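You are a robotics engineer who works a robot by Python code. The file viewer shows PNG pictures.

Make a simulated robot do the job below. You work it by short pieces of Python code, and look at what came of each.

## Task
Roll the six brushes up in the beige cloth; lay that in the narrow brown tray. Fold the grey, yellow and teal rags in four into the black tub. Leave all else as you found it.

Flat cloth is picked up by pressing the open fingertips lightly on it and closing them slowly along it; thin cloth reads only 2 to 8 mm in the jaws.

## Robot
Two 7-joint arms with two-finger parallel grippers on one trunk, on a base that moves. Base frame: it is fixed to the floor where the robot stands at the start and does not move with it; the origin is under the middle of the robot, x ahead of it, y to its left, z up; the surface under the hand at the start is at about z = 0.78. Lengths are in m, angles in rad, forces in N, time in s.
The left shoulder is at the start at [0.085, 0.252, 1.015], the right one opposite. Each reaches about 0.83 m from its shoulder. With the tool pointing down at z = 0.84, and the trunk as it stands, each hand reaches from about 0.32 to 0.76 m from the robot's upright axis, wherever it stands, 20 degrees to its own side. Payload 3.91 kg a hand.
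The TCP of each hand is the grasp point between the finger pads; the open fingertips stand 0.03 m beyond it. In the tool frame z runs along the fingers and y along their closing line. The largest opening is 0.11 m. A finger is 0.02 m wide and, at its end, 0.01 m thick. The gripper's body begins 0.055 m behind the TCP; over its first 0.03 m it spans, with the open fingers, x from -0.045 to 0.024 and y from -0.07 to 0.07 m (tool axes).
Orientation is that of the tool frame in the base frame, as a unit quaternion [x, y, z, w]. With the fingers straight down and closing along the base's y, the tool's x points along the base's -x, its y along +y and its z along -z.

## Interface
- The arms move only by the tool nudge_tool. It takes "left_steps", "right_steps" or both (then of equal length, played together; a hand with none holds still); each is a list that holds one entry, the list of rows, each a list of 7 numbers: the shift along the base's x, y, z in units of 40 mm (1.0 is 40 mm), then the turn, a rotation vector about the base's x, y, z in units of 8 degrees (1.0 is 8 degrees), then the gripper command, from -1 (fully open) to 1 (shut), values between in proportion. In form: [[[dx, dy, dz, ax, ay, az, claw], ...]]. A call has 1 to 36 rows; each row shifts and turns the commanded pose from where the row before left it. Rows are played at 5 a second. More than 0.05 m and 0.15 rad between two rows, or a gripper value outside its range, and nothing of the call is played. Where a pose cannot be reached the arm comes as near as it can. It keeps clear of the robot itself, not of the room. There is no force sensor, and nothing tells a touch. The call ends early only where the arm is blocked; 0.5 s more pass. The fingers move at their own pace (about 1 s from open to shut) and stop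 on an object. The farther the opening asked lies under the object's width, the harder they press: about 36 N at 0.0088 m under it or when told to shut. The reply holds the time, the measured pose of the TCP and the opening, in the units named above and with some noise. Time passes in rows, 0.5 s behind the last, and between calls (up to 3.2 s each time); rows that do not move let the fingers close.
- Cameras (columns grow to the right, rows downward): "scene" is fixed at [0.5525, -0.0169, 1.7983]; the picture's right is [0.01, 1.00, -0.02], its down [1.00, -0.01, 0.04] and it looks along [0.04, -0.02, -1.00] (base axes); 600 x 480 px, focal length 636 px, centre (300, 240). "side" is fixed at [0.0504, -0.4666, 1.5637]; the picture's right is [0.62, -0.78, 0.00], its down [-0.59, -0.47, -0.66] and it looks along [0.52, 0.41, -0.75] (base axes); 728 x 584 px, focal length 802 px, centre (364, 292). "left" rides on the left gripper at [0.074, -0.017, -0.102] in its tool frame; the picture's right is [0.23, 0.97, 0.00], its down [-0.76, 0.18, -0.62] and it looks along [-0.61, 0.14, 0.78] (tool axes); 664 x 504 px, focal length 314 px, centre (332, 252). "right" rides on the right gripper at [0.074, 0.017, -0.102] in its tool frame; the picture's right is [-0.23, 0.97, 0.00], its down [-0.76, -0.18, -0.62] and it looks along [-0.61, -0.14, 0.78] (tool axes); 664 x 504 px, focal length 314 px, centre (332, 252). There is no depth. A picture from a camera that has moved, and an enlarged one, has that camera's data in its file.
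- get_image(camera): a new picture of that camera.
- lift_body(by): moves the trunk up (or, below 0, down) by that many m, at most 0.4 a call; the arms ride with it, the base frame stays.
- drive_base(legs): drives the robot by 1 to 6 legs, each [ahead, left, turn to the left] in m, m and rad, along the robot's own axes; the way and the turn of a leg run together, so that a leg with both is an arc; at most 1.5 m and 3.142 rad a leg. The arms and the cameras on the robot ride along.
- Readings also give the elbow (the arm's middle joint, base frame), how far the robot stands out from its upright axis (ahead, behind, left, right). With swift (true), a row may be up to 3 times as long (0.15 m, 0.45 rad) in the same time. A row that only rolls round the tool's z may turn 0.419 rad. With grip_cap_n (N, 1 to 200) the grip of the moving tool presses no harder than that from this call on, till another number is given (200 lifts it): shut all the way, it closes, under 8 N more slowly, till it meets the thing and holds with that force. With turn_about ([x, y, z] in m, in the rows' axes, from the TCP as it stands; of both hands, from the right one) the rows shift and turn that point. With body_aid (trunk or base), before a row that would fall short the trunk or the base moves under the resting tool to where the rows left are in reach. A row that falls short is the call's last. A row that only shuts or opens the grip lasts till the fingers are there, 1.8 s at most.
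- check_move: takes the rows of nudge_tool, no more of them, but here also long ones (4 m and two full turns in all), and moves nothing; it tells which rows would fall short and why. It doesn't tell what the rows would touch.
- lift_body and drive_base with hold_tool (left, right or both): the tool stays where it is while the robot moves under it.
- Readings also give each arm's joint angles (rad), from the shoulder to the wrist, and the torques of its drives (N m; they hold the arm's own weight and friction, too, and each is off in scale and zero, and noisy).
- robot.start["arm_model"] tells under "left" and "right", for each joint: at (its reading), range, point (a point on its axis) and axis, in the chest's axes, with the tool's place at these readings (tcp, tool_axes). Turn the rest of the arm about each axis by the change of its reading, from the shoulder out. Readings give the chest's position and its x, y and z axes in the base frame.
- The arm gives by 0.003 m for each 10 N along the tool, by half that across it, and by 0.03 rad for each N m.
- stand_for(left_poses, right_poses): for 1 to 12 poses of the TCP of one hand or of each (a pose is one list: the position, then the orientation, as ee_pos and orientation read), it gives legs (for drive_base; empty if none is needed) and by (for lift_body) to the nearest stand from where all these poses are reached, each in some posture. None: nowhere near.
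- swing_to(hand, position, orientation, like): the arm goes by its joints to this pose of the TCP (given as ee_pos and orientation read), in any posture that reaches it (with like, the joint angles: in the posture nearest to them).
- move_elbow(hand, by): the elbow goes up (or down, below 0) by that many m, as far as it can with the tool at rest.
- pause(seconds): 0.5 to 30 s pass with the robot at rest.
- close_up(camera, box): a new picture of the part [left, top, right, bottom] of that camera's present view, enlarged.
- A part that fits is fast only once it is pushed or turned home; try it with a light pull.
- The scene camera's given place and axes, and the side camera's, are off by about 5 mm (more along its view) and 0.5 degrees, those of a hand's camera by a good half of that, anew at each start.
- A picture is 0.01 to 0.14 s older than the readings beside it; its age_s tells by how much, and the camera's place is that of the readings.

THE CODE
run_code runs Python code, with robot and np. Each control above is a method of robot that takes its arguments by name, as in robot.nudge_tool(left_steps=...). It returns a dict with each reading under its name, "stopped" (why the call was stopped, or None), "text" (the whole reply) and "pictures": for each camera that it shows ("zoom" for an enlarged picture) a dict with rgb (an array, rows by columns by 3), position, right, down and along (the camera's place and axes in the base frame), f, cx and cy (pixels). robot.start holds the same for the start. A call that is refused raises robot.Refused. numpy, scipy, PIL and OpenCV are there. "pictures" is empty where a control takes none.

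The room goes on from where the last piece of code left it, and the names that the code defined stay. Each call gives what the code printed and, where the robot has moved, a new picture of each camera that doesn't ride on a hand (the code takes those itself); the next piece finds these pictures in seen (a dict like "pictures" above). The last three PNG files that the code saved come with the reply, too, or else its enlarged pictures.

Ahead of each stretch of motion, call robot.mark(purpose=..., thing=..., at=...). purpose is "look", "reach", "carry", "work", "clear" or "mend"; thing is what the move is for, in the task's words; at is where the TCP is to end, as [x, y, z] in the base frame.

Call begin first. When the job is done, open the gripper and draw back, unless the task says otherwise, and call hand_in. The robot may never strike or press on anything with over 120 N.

Request:
begin()

```text
The code runs in /workdir/runs/start0.
clock: 0.0
left_ee_pos: [0.4743, 0.0782, 1.0429]
left_orientation: [0.003, 1.0, -0.003, 0.0]
left_grip_width: 0.1099
left_joint angles: [2.388, 0.36, -1.166, 1.651, 1.829, -2.014, 1.386]
left_joint torques: [19.18, -1.85, 9.24, -1.72, -0.07, 0.05, -0.01]
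left_elbow: [0.3967, 0.3431, 1.093]
right_ee_pos: [0.5063, -0.3562, 0.9635]
right_orientation: [0.003, 1.0, -0.002, -0.003]
right_grip_width: 0.1099
right_joint angles: [2.152, 1.021, -1.112, 1.751, 1.641, -2.009, 0.747]
right_joint torques: [16.26, -1.12, 8.93, 1.12, -0.1, 0.08, -0.2]
right_elbow: [0.2821, -0.522, 1.023]
trunk travel left (down, up): [-0.275, 0.239]
robot x, y, heading: [0.0002, -0.0014, -0.002]
stands out: [0.56, 0.32, 0.42, 0.6]
chest position: [0.0685, -0.0001, 1.0267]
chest axes: [[0.82, 0.0, -0.5723], [0.0, 1.0, 0.0], [0.5723, 0.0, 0.82]]
at 0 s; pictures: scene, side
```

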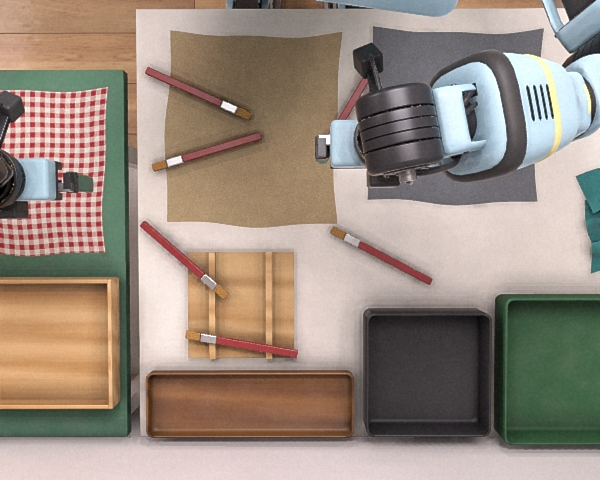

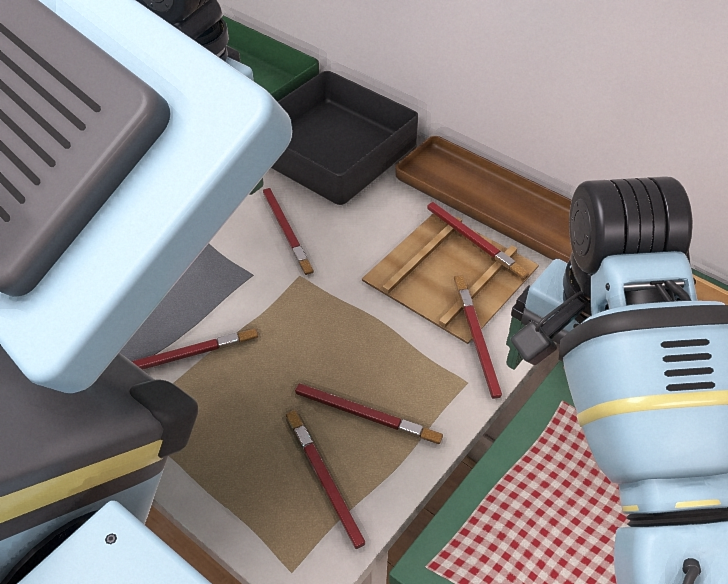

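```python
import numpy as np, json
from PIL import Image
print(robot.start.keys())
print(robot.start['arm_model'])
for c in ['left','right']:
    r=robot.get_image(camera=c)
    p=r['pictures'][c]
    Image.fromarray(p['rgb']).save(f'{c}.png')
    print({k:v for k,v in p.items() if k!='rgb'})
print(r['text'])
print({k:v for k,v in robot.start['pictures']['scene'].items() if k!='rgb'})
print({k:v for k,v in robot.start['pictures']['side'].items() if k!='rgb'})
```

```text
dict_keys(['stopped', 'text', 'clock', 'left_ee_pos', 'left_orientation', 'left_grip_width', 'left_joint angles', 'left_joint torques', 'left_elbow', 'right_ee_pos', 'right_orientation', 'right_grip_width', 'right_joint angles', 'right_joint torques', 'right_elbow', 'trunk travel left (down, up)', 'robot x, y, heading', 'stands out', 'chest position', 'chest axes', 'pictures', 'arm_model'])
{'left': {'at': [2.38674, 0.35954, -1.16658, 1.65091, 1.82823, -2.01411, 1.38562], 'range': [[-1.15192, 2.96706], [-0.40143, 2.56563], [-2.56563, 2.56563], [0.03491, 2.51327], [-2.86234, 2.86234], [-2.00713, 2.00713], [-3.00197, 3.00197]], 'point': [[0.02, 0.182, 0.0], [0.02, 0.252, 0.0], [0.084, 0.2871, 0.0681], [0.2315, 0.3433, 0.2421], [0.2391, 0.2646, 0.3078], [0.2149, 0.0795, 0.4016], [0.2463, 0.0792, 0.3564]], 'axis': [[0.0, -1.0, 0.0], [-0.7284, 0.0, 0.6852], [-0.6414, -0.3518, -0.6818], [0.7645, -0.3682, -0.5291], [0.116, 0.886, -0.4489], [-0.8079, -0.1787, -0.5616], [-0.5717, 0.0064, 0.8204]], 'slides': [False, False, False, False, False, False, False], 'tcp': [0.3235, 0.0783, 0.2457], 'tool_axes': [[-0.8204, 0.0056, -0.5718], [0.0082, 1.0, -0.002], [0.5717, -0.0064, -0.8204]]}, 'right': {'at': [2.15251, 1.02049, -1.11108, 1.75144, 1.63974, -2.0087, 0.74752], 'range': [[-1.15192, 2.96706], [-0.40143, 2.56563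], [-2.56563, 2.56563], [0.03491, 2.51327], [-2.86234, 2.86234], [-2.00713, 2.00713], [-3.00197, 3.00197]], 'point': [[0.02, -0.182, 0.0], [0.02, -0.252, 0.0], [0.0636, -0.3371, 0.0287], [0.1773, -0.5216, 0.1193], [0.2227, -0.4839, 0.2034], [0.2874, -0.3556, 0.3551], [0.3186, -0.3558, 0.3098]], 'axis': [[0.0, -1.0, 0.0], [0.5494, 0.0, -0.8355], [0.4369, -0.8524, 0.2873], [-0.8084, -0.232, 0.541], [0.3096, 0.6142, 0.7259], [0.5552, -0.7365, 0.3863], [0.5678, -0.0037, -0.8232]], 'slides': [False, False, False, False, False, False, False], 'tcp': [0.3953, -0.3563, 0.1987], 'tool_axes': [[-0.8231, 0.0046, -0.5678], [0.0059, 1.0, -0.0004], [0.5678, -0.0037, -0.8232]]}}
{'position': array([0.4002, 0.0618, 1.1453]), 'right': array([-0.2217,  0.9751, -0.0059]), 'down': array([0.764 , 0.1774, 0.6204]), 'along': array([ 0.606 ,  0.133 , -0.7843]), 'f': 314.1, 'cx': 332.0, 'cy': 252.0, 'age_s': 0.04}
{'position': array([ 0.4335, -0.3385,  1.0668]), 'right': array([ 0.2317,  0.9728, -0.0055]), 'down': array([ 0.7651, -0.1788,  0.6186]), 'along': array([ 0.6008, -0.1475, -0.7857]), 'f': 314.1, 'cx': 332.0, 'cy': 252.0, 'age_s': 0.038}
taken
{'position': array([ 0.5525, -0.0169,  1.7983]), 'right': array([ 0.009 ,  0.9998, -0.0164]), 'down': array([ 0.9993, -0.0084,  0.0356]), 'along': array([ 0.0355, -0.0167, -0.9992]), 'f': 636.1, 'cx': 300.0, 'cy': 240.0, 'age_s': 0.079}
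{'position': array([ 0.0504, -0.4666,  1.5637]), 'right': array([ 0.6227, -0.7824,  0.    ]), 'down': array([-0.5864, -0.4667, -0.662 ]), 'along': array([ 0.518 ,  0.4123, -0.7495]), 'f': 802.3, 'cx': 364.0, 'cy': 292.0, 'age_s': 0.052}
at 0 s; pictures: left.png, right.png
```

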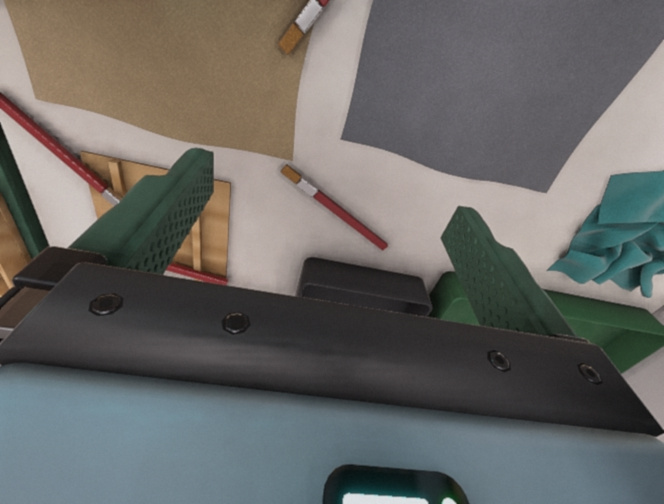

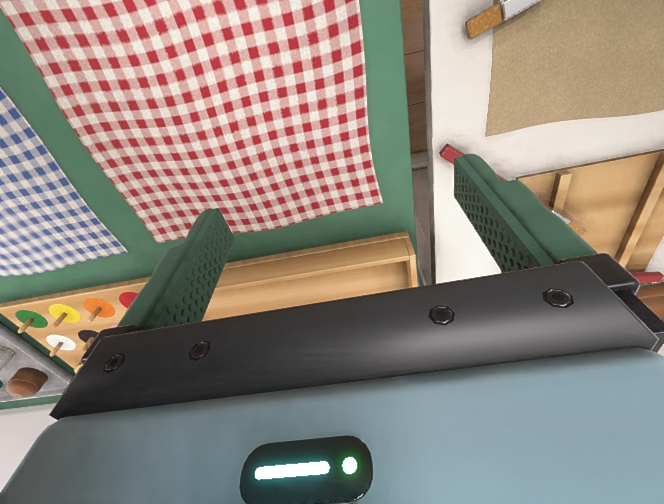

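```python
def sv(p,name):
    Image.fromarray(p['rgb']).save(name)
def cu(cam,box,name):
    r=robot.close_up(camera=cam,box=box)
    p=r['pictures']['zoom']
    sv(p,name)
    return p
z1=cu('scene',[130,0,400,240],'z1.png')
z2=cu('scene',[130,200,400,450],'z2.png')
z3=cu('scene',[330,130,600,460],'z3.png')
print({k:v for k,v in z1.items() if k!='rgb'},z1['rgb'].shape)
```

```text
{'position': array([ 0.5525, -0.0169,  1.7983]), 'right': array([ 0.009 ,  0.9998, -0.0164]), 'down': array([ 0.9993, -0.0084,  0.0356]), 'along': array([ 0.0355, -0.0167, -0.9992]), 'f': 1272.1, 'cx': 370.0, 'cy': 480.0, 'age_s': 0.079} (480, 600, 3)
at 0 s; pictures: z1.png, z2.png, z3.png
```

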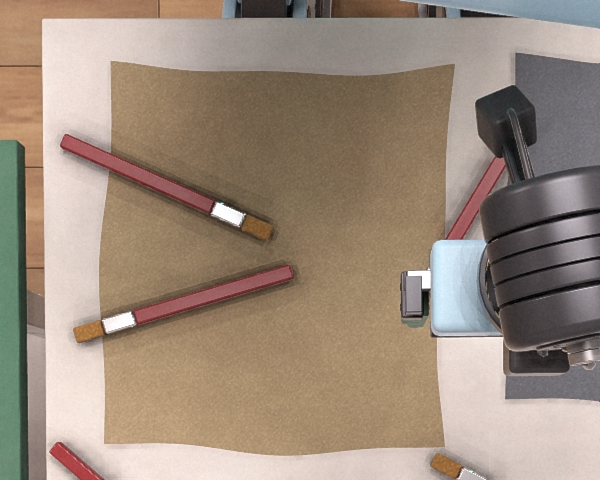

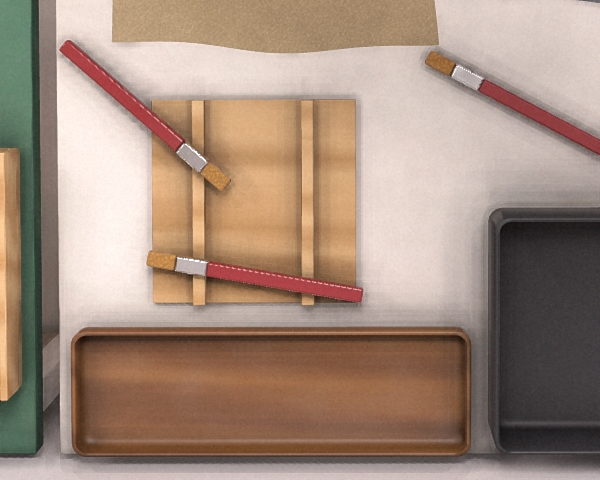

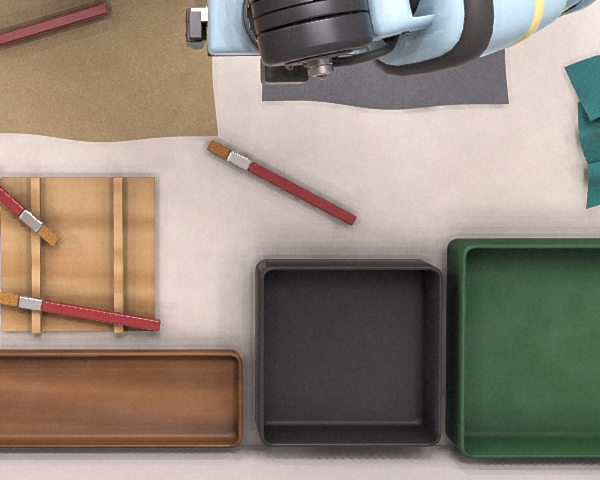

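```python
s1=cu('side',[340,130,600,410],'s1.png')
s2=cu('side',[120,230,480,584],'s2.png')
s3=cu('side',[200,20,460,290],'s3.png')
```

```text
at 0 s; pictures: s1.png, s2.png, s3.png
```

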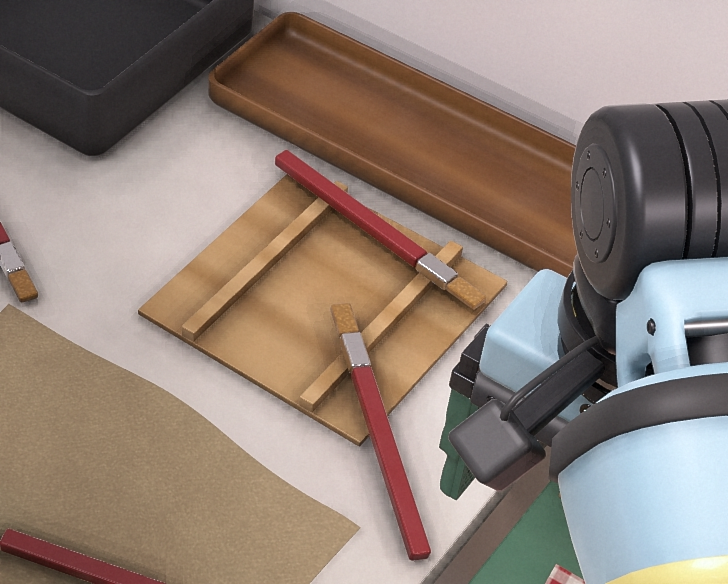

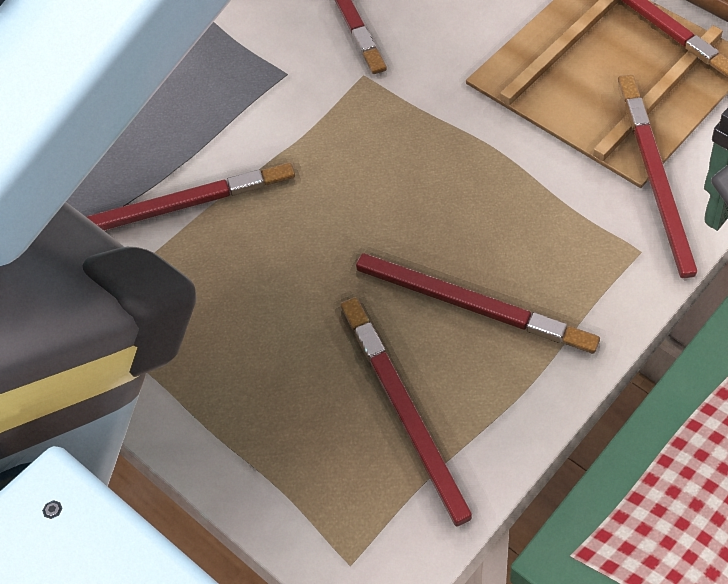

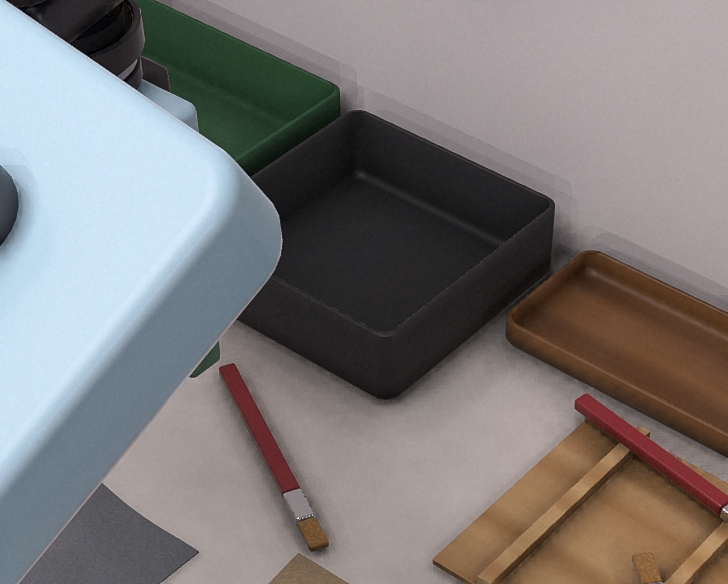

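```python
from scipy.spatial.transform import Rotation as Rot
def ray(p,u,v):
    d=np.array(p['along'])+np.array(p['right'])*(u-p['cx'])/p['f']+np.array(p['down'])*(v-p['cy'])/p['f']
    return np.array(p['position']),d/np.linalg.norm(d)
def unp(p,u,v,z):
    o,d=ray(p,u,v); return o+d*(z-o[2])/d[2]
def proj(p,X):
    d=np.array(X)-np.array(p['position']); 
    z=d@np.array(p['along'])
    return np.array([p['cx']+p['f']*(d@np.array(p['right']))/z,p['cy']+p['f']*(d@np.array(p['down']))/z])
def tri(*obs):
    A=np.zeros((3,3));b=np.zeros(3);rs=[]
    for p,u,v in obs:
        o,d=ray(p,u,v);M=np.eye(3)-np.outer(d,d);A+=M;b+=M@o;rs.append((o,M))
    X=np.linalg.solve(A,b)
    return X.round(4),[round(float(np.linalg.norm(M@(X-o))),4) for o,M in rs]
np.set_printoptions(precision=4,suppress=True,linewidth=160)
L0=robot.get_image(camera='left')['pictures']['left']; R0=robot.get_image(camera='right')['pictures']['right']
S0=robot.start['pictures']['scene']; D0=robot.start['pictures']['side']
print('beige far right',tri((z1,105,443),(s2,641,253)), tri((z1,105,443),(s2,641,253),(R0,486,136),(L0,35,98)), tri((R0,486,136),(L0,35,98)))
print('beige far left',tri((z1,444,446),(s2,364,75)),tri((z1,444,446),(L0,293,160)))
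print('beige near right',tri((z1,111,61),(s2,351,566)))
print('grey far right',tri((z1,505,398),(s2,288,74)),tri((z1,505,398),(L0,341,138)))
print('grey far left',tri((z3,509,103),(L0,547,192)))
for n,(u,v) in dict(a=(111,61),b=(455,64),c=(444,446),d=(105,443),gnr=(516,52)).items(): print(n,unp(z1,u,v,0.78))
for n,(u,v) in dict(gnl=(544,29),gfl=(537,201),tableNR=(136,9),tableFR=(140,437)).items(): print(n,unp(S0,u,v,0.78))
print('brush rack end',tri((z2,361,295),(s1,281,155)),'tip',tri((z2,148,258),(s1,483,302)))
print('brush lean end',tri((z2,64,45),(s1,419,553)),'tip',tri((z2,227,186),(s1,342,305)))
print('rack corner',tri((z2,356,99),(s1,139,312)),tri((z2,151,99),(s1,361,441)))
print('tray corner',tri((z2,466,332),(s1,211,75)),tri((z2,466,452),(s1,291,14)))
print('tub corner',tri((z3,259,263),(s3,387,335)),tri((z3,259,443),(s3,553,203)),tri((z3,439,443),(s3,359,111)))
```

```text
beige far right (array([ 0.5508, -0.2344,  0.7989]), [0.0098, 0.0098]) (array([ 0.5509, -0.2322,  0.7896]), [0.0133, 0.0076, 0.0014, 0.0066]) (array([ 0.5496, -0.2297,  0.7861]), [0.0029, 0.0029])
beige far left (array([0.5559, 0.0309, 0.7983]), [0.0085, 0.0085]) (array([0.5641, 0.0361, 0.7542]), [0.0097, 0.0097])
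beige near right (array([ 0.2549, -0.2257,  0.8037]), [0.0083, 0.0083])
grey far right (array([0.5189, 0.0785, 0.7983]), [0.0081, 0.0081]) (array([0.5233, 0.0875, 0.7593]), [0.0112, 0.0112])
grey far left (array([0.5225, 0.3412, 0.8059]), [0.0097, 0.0097])
a [ 0.2539 -0.2367  0.78  ]
b [0.26   0.0363 0.78  ]
c [0.562  0.0255 0.78  ]
d [ 0.5572 -0.2465  0.78  ]
gnr [0.2513 0.0845 0.78  ]
gnl [0.2597 0.3531 0.78  ]
gfl [0.5298 0.3432 0.78  ]
tableNR [ 0.2194 -0.2911  0.78  ]
tableFR [ 0.9071 -0.2971  0.78  ]
brush rack end (array([ 0.7578, -0.0326,  0.8158]), [0.0097, 0.0097]) tip (array([ 0.7271, -0.205 ,  0.8154]), [0.0095, 0.0095])
brush lean end (array([ 0.553 , -0.2717,  0.8069]), [0.0107, 0.0107]) tip (array([ 0.6687, -0.1402,  0.8179]), [0.0091, 0.0091])
rack corner (array([ 0.6004, -0.0366,  0.7987]), [0.0085, 0.0085]) (array([ 0.5984, -0.2028,  0.8047]), [0.0096, 0.0096])
tray corner (array([0.7883, 0.0506, 0.8204]), [0.0081, 0.0081]) (array([0.888 , 0.0514, 0.8127]), [0.0093, 0.0093])
tub corner (array([0.6859, 0.0692, 0.8612]), [0.0079, 0.0079]) (array([0.8703, 0.0713, 0.8557]), [0.0114, 0.0114]) (array([0.8764, 0.2546, 0.8483]), [0.0072, 0.0072])
at 0 s; pictures: none, as the robot has not moved
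```

```python
import time
def mosaic(cam,k=3):
    # full view at k times, from enlarged tiles
    p0=robot.get_image(camera=cam)['pictures'][cam]
    H,W=p0['rgb'].shape[:2]
    out=np.zeros((H*k,W*k,3),np.uint8)
    import cv2
    for i in range(k):
        for j in range(k):
            box=[W*j/k,H*i/k,W*(j+1)/k,H*(i+1)/k]
            z=robot.close_up(camera=cam,box=[int(round(b)) for b in box])['pictures']['zoom']
            s=p0['f']*k/z['f']
            M=np.array([[s,0,p0['cx']*k-s*z['cx']+0.5*s-0.5],[0,s,p0['cy']*k-s*z['cy']+0.5*s-0.5]])
            w=cv2.warpAffine(z['rgb'],M,(W*k,H*k),flags=cv2.INTER_LINEAR,borderMode=cv2.BORDER_REPLICATE)
            x0,y0,x1,y1=[int(round(b*k)) for b in box]
            out[y0:y1,x0:x1]=w[y0:y1,x0:x1]
    q=dict(p0);q['rgb']=out;q['f']=p0['f']*k;q['cx']=p0['cx']*k;q['cy']=p0['cy']*k
    return q
t=time.time()
SM=mosaic('scene',3);print(time.time()-t)
LM=mosaic('left',2);RM=mosaic('right',2)
sv(SM,'SM.png');sv(LM,'LM.png');sv(RM,'RM.png')
```

```text
6.195947647094727
at 0 s; pictures: SM.png, LM.png, RM.png
```

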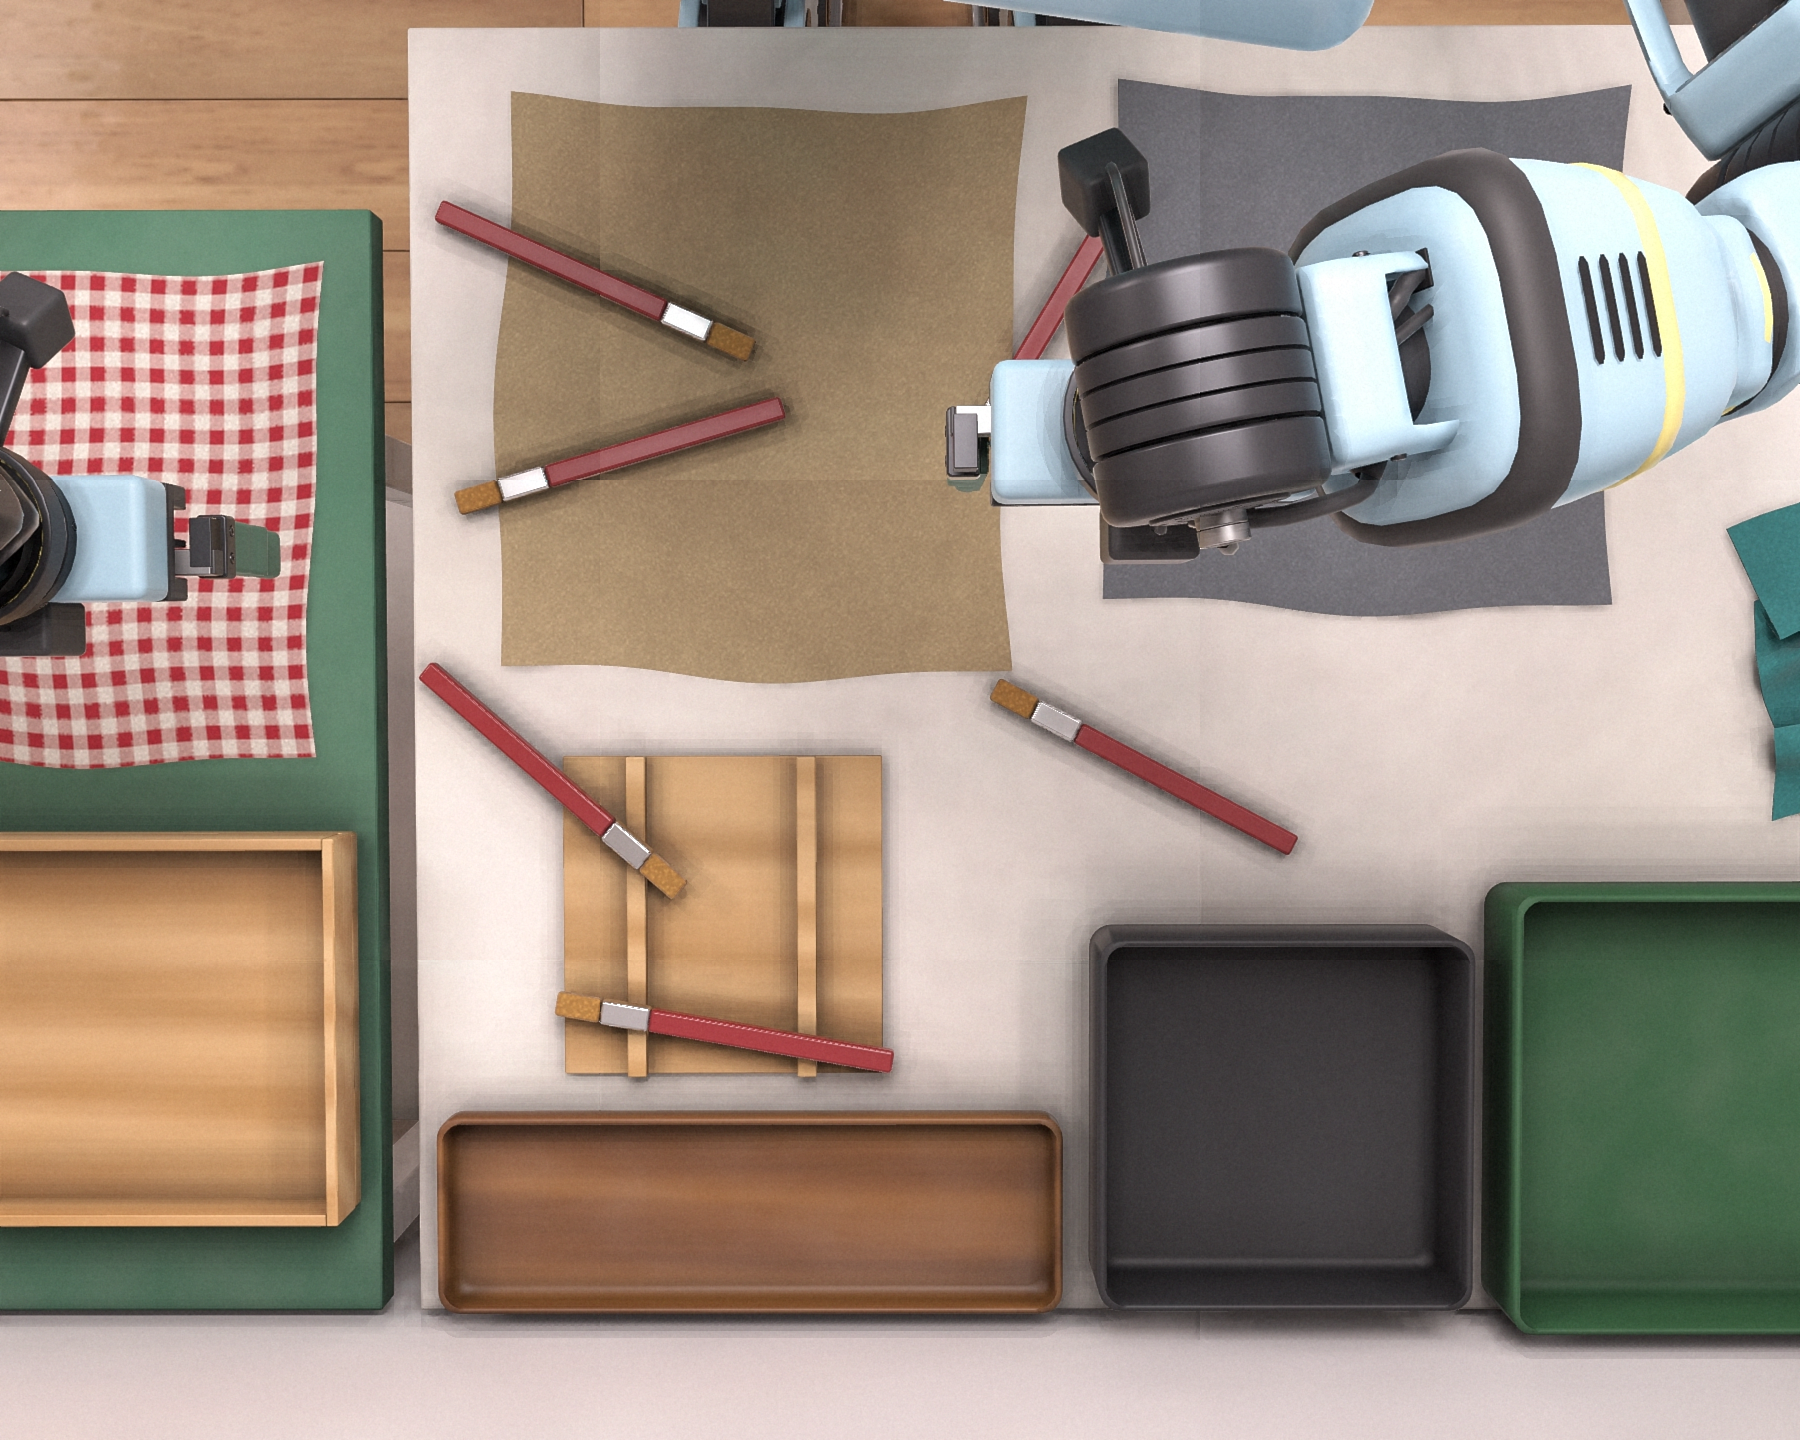

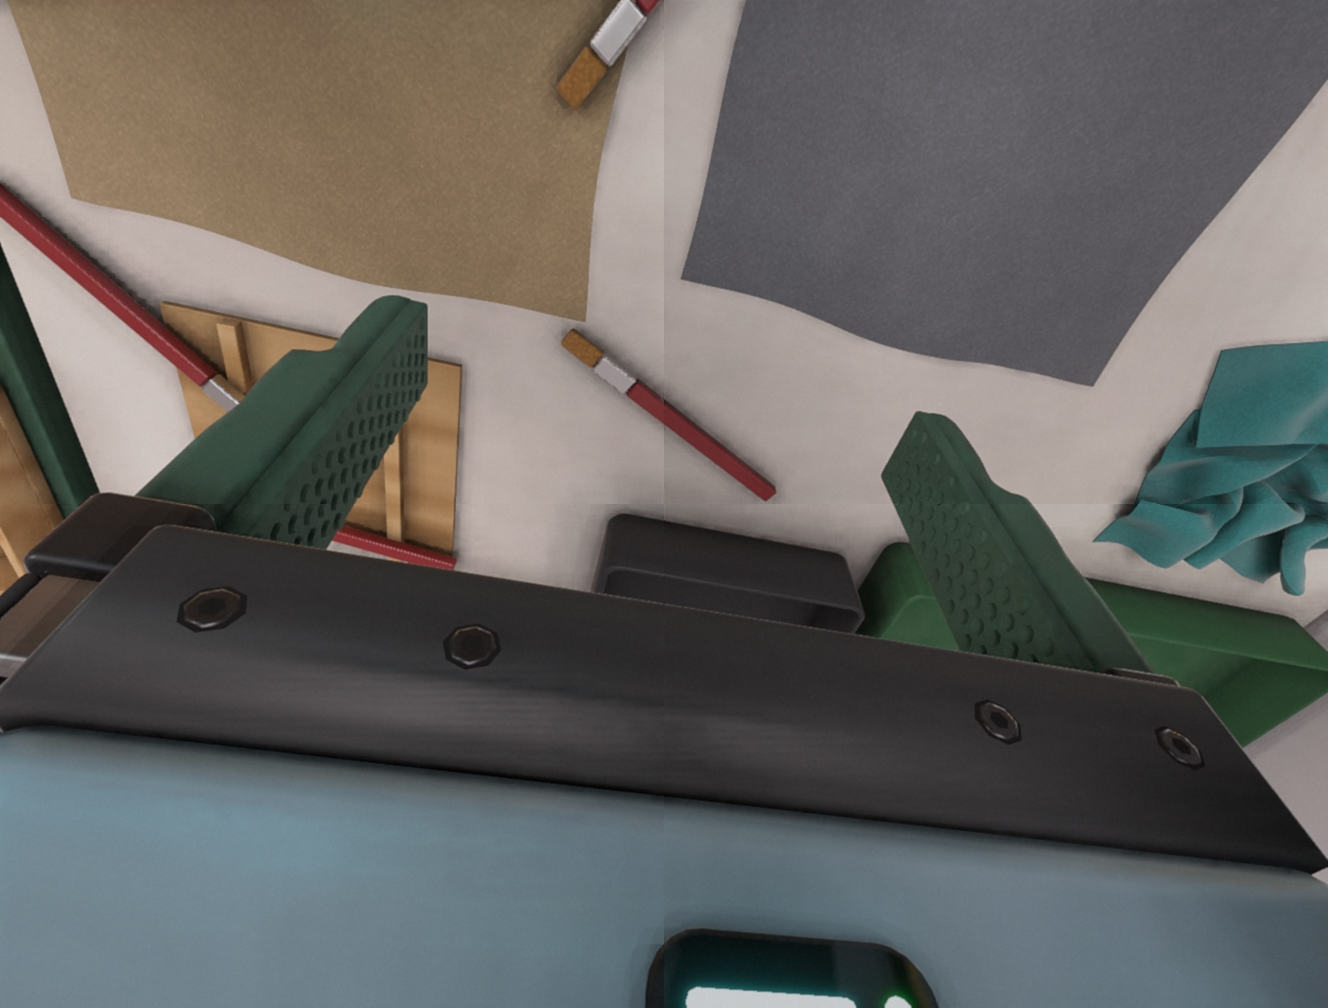

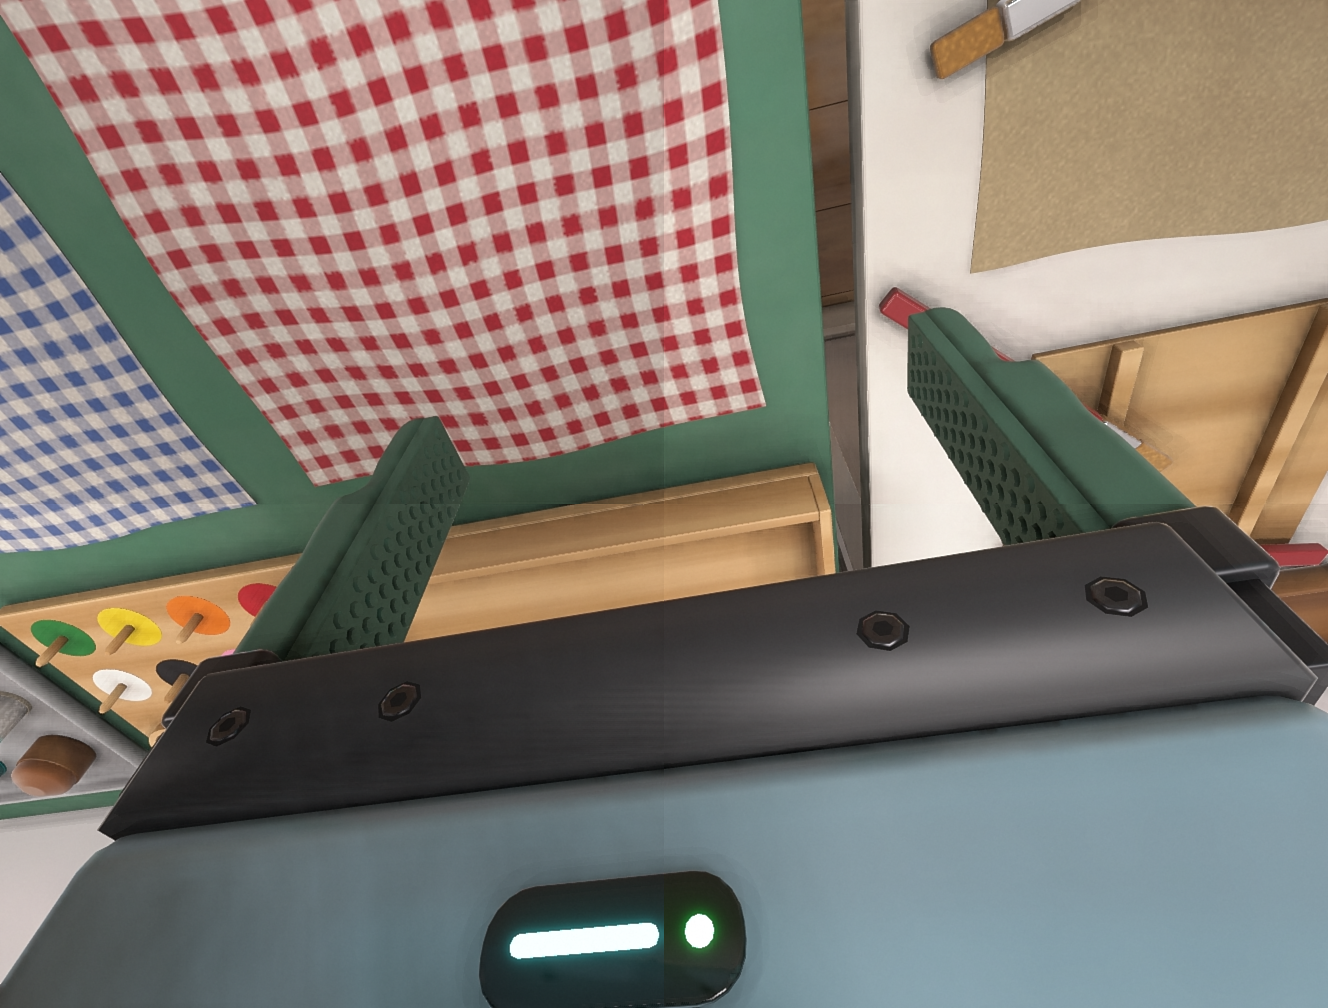

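```python
DM=mosaic('side',2); sv(DM,'DM.png')
```

```text
at 0 s; pictures: DM.png
```

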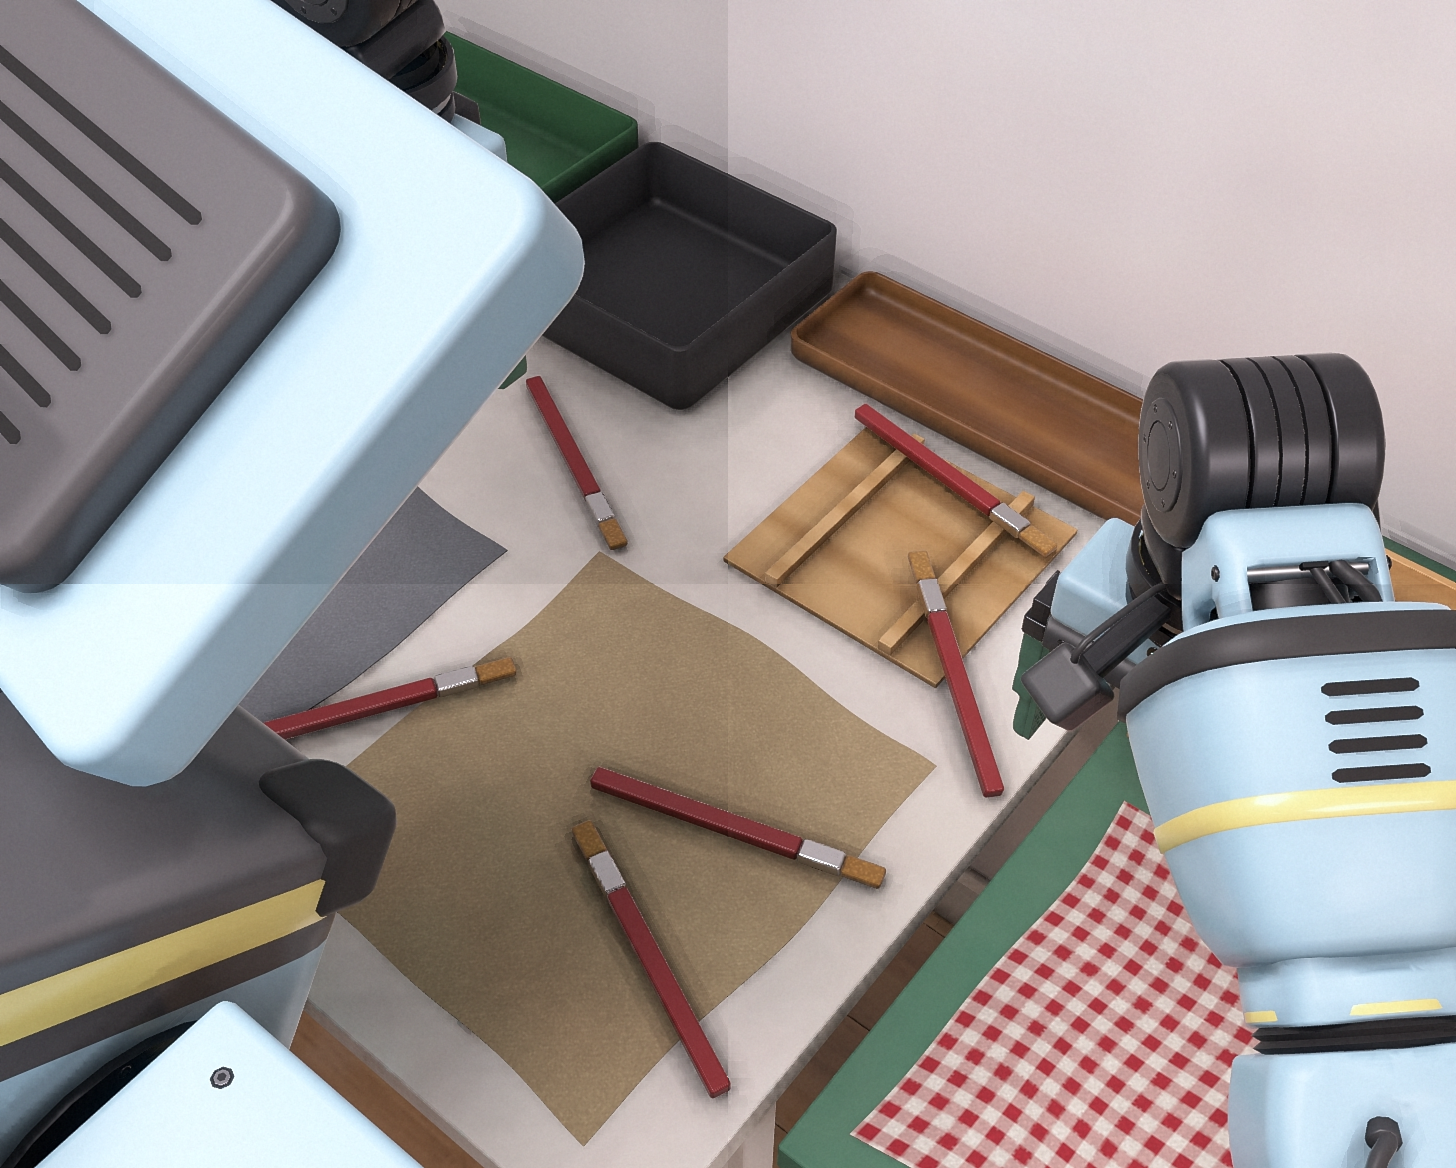

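```python
from scipy.optimize import least_squares
CAL={c:np.zeros(6) for c in ['scene','side','left','right']}
def cc(p,cam,cal=None,extra=None):
    # corrected camera: offsets in the camera's own axes
    c=(CAL if cal is None else cal)[cam]
    Rm=np.array([p['right'],p['down'],p['along']]).T
    U,_,Vt=np.linalg.svd(Rm);Rm=U@Vt
    R2=Rm@Rot.from_rotvec(c[3:]).as_matrix()
    pos=np.array(p['position'])+Rm@c[:3]
    if extra is not None:
        pos=pos+extra[:3]; R2=Rot.from_rotvec(extra[3:]).as_matrix()@R2
    q=dict(p);q['position']=pos;q['right'],q['down'],q['along']=R2.T
    return q
VIEWS={'SM':(SM,'scene'),'DM':(DM,'side'),'LM':(LM,'left'),'RM':(RM,'right')}
PTS={ # name:(height over table or None, {view:(u,v)})
'bNR':(0.001,{'SM':(511,92),'DM':(584,1146)}),
'bFR':(0.001,{'SM':(501,665),'DM':(936,766),'LM':(71,197),'RM':(971,273)}),
'bFL':(0.001,{'SM':(1011,669),'DM':(599,551),'LM':(586,321)}),
'gFR':(0.001,{'SM':(1103,598),'DM':(508,550),'LM':(681,279)}),
'gFL':(0.001,{'SM':(1612,604),'LM':(1094,386)}),
't1':(None,{'SM':(1727,529),'LM':(1221,350)}),
't2':(None,{'SM':(1772,821),'LM':(1094,541)}),
'rFL':(None,{'SM':(316,757),'DM':(1124,801),'RM':(765,406)}),
'rNL':(None,{'SM':(324,261),'DM':(851,1134)}),
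'kNL':(None,{'SM':(882,755),'DM':(724,557),'LM':(461,365)}),
'kNR':(None,{'SM':(565,756),'DM':(937,682),'LM':(162,302),'RM':(1031,355)}),
'fA':(None,{'SM':(686,321),'DM':(605,871)}),
'fB':(None,{'SM':(523,483),'DM':(822,853)}),
'fD':(None,{'SM':(626,846),'DM':(931,595)}),
'fE':(None,{'SM':(625,1016),'DM':(1010,517)}),
'fF':(None,{'SM':(1056,720),'DM':(599,505),'LM':(615,374)}),
'fC':(None,{'DM':(457,679),'LM':(618,31)}),
}
def BA(verbose=True):
    cams=list(CAL);names=list(PTS);hv=[v for v in VIEWS if VIEWS[v][1] in('left','right')]
    X0=[]
    for n in names:
        X0.append(tri(*[(cc(VIEWS[v][0],VIEWS[v][1]),*uv) for v,uv in PTS[n][1].items()])[0])
    x0=np.concatenate([np.concatenate([CAL[c] for c in cams]),[0.78],np.zeros(6*len(hv)),np.ravel(X0)])
    def un(x):
        cal={c:x[6*i:6*i+6] for i,c in enumerate(cams)}
        ex={v:x[25+6*i:31+6*i] for i,v in enumerate(hv)}
        return cal,x[24],ex,x[25+6*len(hv):].reshape(-1,3)
    def res(x):
        cal,zt,ex,X=un(x);r=[]
        for c in cams:
            s=1 if c in('scene','side') else 0.55
            r+=list(cal[c]/(s*np.array([.004,.004,.007,.007,.007,.007])))
        for v in hv: r+=list(ex[v]/np.array([.0015]*3+[.003]*3))
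        r.append((zt-0.78)/0.004)
        V={v:cc(p,c,cal,ex.get(v)) for v,(p,c) in VIEWS.items()}
        for n,Xi in zip(names,X):
            h,o=PTS[n]
            if h is not None: r.append((Xi[2]-zt-h)/0.0005)
            for v,uv in o.items(): r+=list((proj(V[v],Xi)-uv)/1.2)
        return np.array(r)
    s=least_squares(res,x0,x_scale=0.01,loss='soft_l1')
    cal,zt,ex,X=un(s.x)
    CAL.update({c:cal[c].copy() for c in cams})
    if verbose:
        print('cost',s.cost,'zt',zt)
        for c in cams: print(c,cal[c])
        for v in hv: print(v,ex[v])
        V={v:cc(p,c,cal,ex.get(v)) for v,(p,c) in VIEWS.items()}
        for n,Xi in zip(names,X): print(n,Xi,{v:(proj(V[v],Xi)-uv).round(1).tolist() for v,uv in PTS[n][1].items()})
    return dict(zip(names,X)),zt
PX,ZT=BA()
st=robot.start
for h,P in(('left',LM),('right',RM)):
    Rt=Rot.from_quat(st[h+'_orientation']).as_matrix();t=np.array(st[h+'_ee_pos'])
    for y in(-.055,.055):
        print(h,y,[proj(cc(P,h),t+Rt@[x,y,0.03]).round(0) for x in(.01,-.01)])
```

```text
cost 17.46596530598618 zt 0.779523415487763
scene [ 0.0094 -0.0002  0.0012  0.0032  0.012   0.0038]
side [-0.0006 -0.0005 -0.0067 -0.003   0.001   0.0035]
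left [-0.0022 -0.0001  0.0093 -0.0008  0.0049 -0.0006]
right [ 0.0001 -0.0001 -0.0058  0.      0.0013  0.0005]
LM [ 0.0005 -0.0007 -0.0005  0.0014 -0.0002  0.0016]
RM [-0.0003  0.0001  0.0004  0.0008 -0.0002  0.0002]
bNR [ 0.2512 -0.2136  0.7804] {'SM': [-0.2, -0.2], 'DM': [-0.0, -0.3]}
bFR [ 0.5534 -0.2244  0.7807] {'SM': [0.2, -0.2], 'DM': [0.2, -1.1], 'LM': [0.4, -0.1], 'RM': [-1.0, -0.5]}
bFL [0.559  0.0475 0.7805] {'SM': [0.6, 0.0], 'DM': [-0.0, -0.1], 'LM': [-0.8, -0.2]}
gFR [0.5222 0.0963 0.7805] {'SM': [-0.2, 0.6], 'DM': [-0.6, -0.6], 'LM': [-0.2, -0.6]}
gFL [0.5284 0.3665 0.7805] {'SM': [-0.0, -0.0], 'LM': [0.0, 0.0]}
t1 [0.4898 0.4281 0.7786] {'SM': [-0.3, 0.8], 'LM': [0.6, -0.4]}
t2 [0.6451 0.4528 0.7781] {'SM': [0.2, -0.2], 'LM': [-0.4, 0.1]}
rFL [ 0.6014 -0.3246  0.7793] {'SM': [0.3, -0.2], 'DM': [0.6, -0.3], 'RM': [-0.0, -0.3]}
rNL [ 0.3388 -0.3146  0.7802] {'SM': [-0.5, 0.5], 'DM': [-0.7, 0.1]}
kNL [ 0.6039 -0.0224  0.7826] {'SM': [-0.6, 0.1], 'DM': [-1.0, 0.6], 'LM': [0.1, 0.9]}
kNR [ 0.6028 -0.192   0.7811] {'SM': [-1.5, 0.7], 'DM': [-0.5, 4.0], 'LM': [0.3, -0.5], 'RM': [1.4, 0.9]}
fA [ 0.3738 -0.1217  0.7887] {'SM': [0.7, -0.6], 'DM': [1.2, -0.0]}
fB [ 0.4579 -0.2094  0.7886] {'SM': [-0.2, 0.2], 'DM': [-0.3, 0.0]}
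fD [ 0.6489 -0.1563  0.7999] {'SM': [0.7, -0.5], 'DM': [1.4, -0.1]}
fE [ 0.7388 -0.1587  0.799 ] {'SM': [0.3, -0.2], 'DM': [0.5, -0.1]}
fF [0.586  0.0705 0.7872] {'SM': [0.4, -0.4], 'DM': [0.2, 0.6], 'LM': [-0.2, 0.8]}
fC [0.4202 0.0417 0.7863] {'DM': [-0.4, 0.1], 'LM': [-0.2, 0.2]}
left -0.055 [array([420., 306.]), array([421., 392.])]
left 0.055 [array([916., 414.]), array([878., 483.])]
right -0.055 [array([442., 419.]), array([475., 481.])]
right 0.055 [array([889., 324.]), array([890., 400.])]
at 0 s; pictures: none, as the robot has not moved
```

```python
def toolcam(p,st,h):
    Rt=Rot.from_quat(st[h+'_orientation']).as_matrix();t=np.array(st[h+'_ee_pos'])
    q=dict(p);q['position']=Rt.T@(np.array(p['position'])-t)
    for k in('right','down','along'): q[k]=Rt.T@np.array(p[k])
    return q
TC={'left':toolcam(LM,st,'left'),'right':toolcam(RM,st,'right')}
for h in TC: print({k:v for k,v in TC[h].items() if k!='rgb'})
TOBS={'left':[(427,303),(427,385),(917,412),(881,473),(212,609),(471,646),(998,721),(1180,747)],
      'right':[(436,417),(467,474),(909,315),(908,393),(228,725),(399,701),(884,630),(1117,596)]}
def tpts(g):
    a,w,z,xs,y1,y2,zs=g
    return [[a,-w,z],[-a,-w,z],[a,w,z],[-a,w,z],[xs,-y2,zs],[xs,-y1,zs],[xs,y1,zs],[xs,y2,zs]]
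G0=np.array([.009,.055,.03,.024,.025,.047,-.05])
def BA(verbose=True):
    cams=list(CAL);names=list(PTS);hv=[v for v in VIEWS if VIEWS[v][1] in('left','right')]
    X0=[]
    for n in names:
        X0.append(tri(*[(cc(VIEWS[v][0],VIEWS[v][1]),*uv) for v,uv in PTS[n][1].items()])[0])
    x0=np.concatenate([np.concatenate([CAL[c] for c in cams]),[0.78],np.zeros(6*len(hv)),np.ravel(X0),G0])
    def un(x):
        cal={c:x[6*i:6*i+6] for i,c in enumerate(cams)}
        ex={v:x[25+6*i:31+6*i] for i,v in enumerate(hv)}
        return cal,x[24],ex,x[25+6*len(hv):-7].reshape(-1,3),x[-7:]
    def res(x):
        cal,zt,ex,X,g=un(x);r=[]
        for c in cams:
            s=1 if c in('scene','side') else 0.55
            r+=list(cal[c]/(s*np.array([.005,.005,.008,.008,.008,.008])))
        for v in hv: r+=list(ex[v]/np.array([.002]*3+[.004]*3))
        r.append((zt-0.78)/0.003)
        r+=list((g-G0)/np.array([.002,.0007,.0007,.001,.02,.02,.02]))
        for h in TC:
            q=cc(TC[h],h,cal)
            for Xi,uv in zip(tpts(g),TOBS[h]): r+=list((proj(q,Xi)-uv)/2)
        V={v:cc(p,c,cal,ex.get(v)) for v,(p,c) in VIEWS.items()}
        for n,Xi in zip(names,X):
            h,o=PTS[n]
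            if h is not None: r.append((Xi[2]-zt-h)/0.0005)
            for v,uv in o.items(): r+=list((proj(V[v],Xi)-uv)/1.2)
        return np.array(r)
    s=least_squares(res,x0,x_scale=0.01)
    cal,zt,ex,X,g=un(s.x)
    CAL.update({c:cal[c].copy() for c in cams})
    if verbose:
        print('cost',s.cost,'zt',zt,'g',g)
        for c in cams: print(c,cal[c])
        for v in hv: print(v,ex[v])
        for h in TC: print(h,[(proj(cc(TC[h],h),Xi)-uv).round(0).tolist() for Xi,uv in zip(tpts(g),TOBS[h])])
        V={v:cc(p,c,cal,ex.get(v)) for v,(p,c) in VIEWS.items()}
        for n,Xi in zip(names,X): print(n,Xi,{v:(proj(V[v],Xi)-uv).round(1).tolist() for v,uv in PTS[n][1].items()})
    return dict(zip(names,X)),zt
PTS['kNR'][1].pop('DM')
PX,ZT=BA()
```

```text
{'position': array([ 0.074 , -0.0175, -0.1023]), 'right': array([0.2275, 0.9738, 0.0001]), 'down': array([-0.7629,  0.1783, -0.6215]), 'along': array([-0.6052,  0.1413,  0.7835]), 'f': 628.2, 'cx': 664.0, 'cy': 504.0, 'age_s': 0.04}
{'position': array([ 0.0735,  0.0168, -0.1029]), 'right': array([-0.2259,  0.9742,  0.0002]), 'down': array([-0.7624, -0.1767, -0.6225]), 'along': array([-0.6064, -0.1407,  0.7827]), 'f': 628.2, 'cx': 664.0, 'cy': 504.0, 'age_s': 0.038}
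cost 22.830659584344346 zt 0.7797388083773609 g [ 0.0094  0.0556  0.03    0.0228  0.0252  0.0458 -0.0633]
scene [ 0.007   0.0003 -0.001   0.002   0.0129  0.0047]
side [-0.0009 -0.0008 -0.0084 -0.0026  0.0033  0.0023]
left [-0.0028  0.0011  0.0066 -0.0044  0.0024 -0.0003]
right [-0.0017  0.0006  0.0008  0.0014  0.0045 -0.001 ]
LM [ 0.0013 -0.0015 -0.0027  0.0032  0.0007  0.0025]
RM [-0.0011  0.0004  0.0022  0.0017 -0.0007  0.0011]
left [[-1.0, 2.0], [-1.0, -1.0], [-0.0, -1.0], [0.0, 2.0], [-0.0, -0.0], [0.0, -0.0], [1.0, 0.0], [-0.0, -0.0]]
right [[1.0, -2.0], [1.0, 2.0], [-0.0, 1.0], [-0.0, -2.0], [-0.0, 0.0], [-0.0, -0.0], [0.0, 0.0], [-0.0, 0.0]]
bNR [ 0.2522 -0.2151  0.7807] {'SM': [-0.2, -0.1], 'DM': [-0.1, -0.2]}
bFR [ 0.555  -0.2263  0.7808] {'SM': [0.0, 0.1], 'DM': [0.5, -0.3], 'LM': [0.1, 0.3], 'RM': [-0.2, -0.8]}
bFL [0.5607 0.0462 0.7807] {'SM': [0.7, 0.1], 'DM': [-0.0, 0.0], 'LM': [-0.8, -0.2]}
gFR [0.5238 0.0951 0.7807] {'SM': [-0.2, 0.6], 'DM': [-0.7, -0.5], 'LM': [-0.3, -0.6]}
gFL [0.5303 0.366  0.7808] {'SM': [0.1, 0.0], 'LM': [-0.1, -0.1]}
t1 [0.4916 0.4276 0.7791] {'SM': [-0.4, 0.7], 'LM': [0.6, -0.4]}
t2 [0.6471 0.4521 0.7791] {'SM': [0.3, -0.3], 'LM': [-0.4, 0.2]}
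rFL [ 0.6026 -0.3261  0.7803] {'SM': [0.6, -0.4], 'DM': [-0.0, -0.2], 'RM': [-0.7, 0.4]}
rNL [ 0.3399 -0.3163  0.7807] {'SM': [-0.6, 0.6], 'DM': [-0.8, 0.1]}
kNL [ 0.6056 -0.0239  0.7832] {'SM': [-0.5, 0.1], 'DM': [-1.0, 0.7], 'LM': [-0.0, 1.0]}
kNR [ 0.6043 -0.1941  0.7802] {'SM': [-1.7, 0.5], 'LM': [1.0, -1.3], 'RM': [0.9, 0.6]}
fA [ 0.375  -0.1231  0.7892] {'SM': [0.7, -0.7], 'DM': [1.1, -0.0]}
fB [ 0.4592 -0.2111  0.7894] {'SM': [-0.2, 0.2], 'DM': [-0.3, 0.0]}
fD [ 0.6503 -0.1579  0.801 ] {'SM': [0.8, -0.7], 'DM': [1.2, -0.2]}
fE [ 0.7404 -0.1604  0.8003] {'SM': [0.3, -0.2], 'DM': [0.5, -0.1]}
fF [0.5877 0.0692 0.7876] {'SM': [0.4, -0.5], 'DM': [0.2, 0.6], 'LM': [-0.3, 0.8]}
fC [0.4215 0.0405 0.7865] {'DM': [-0.5, 0.2], 'LM': [-0.3, 0.2]}
at 0 s; pictures: none, as the robot has not moved
```

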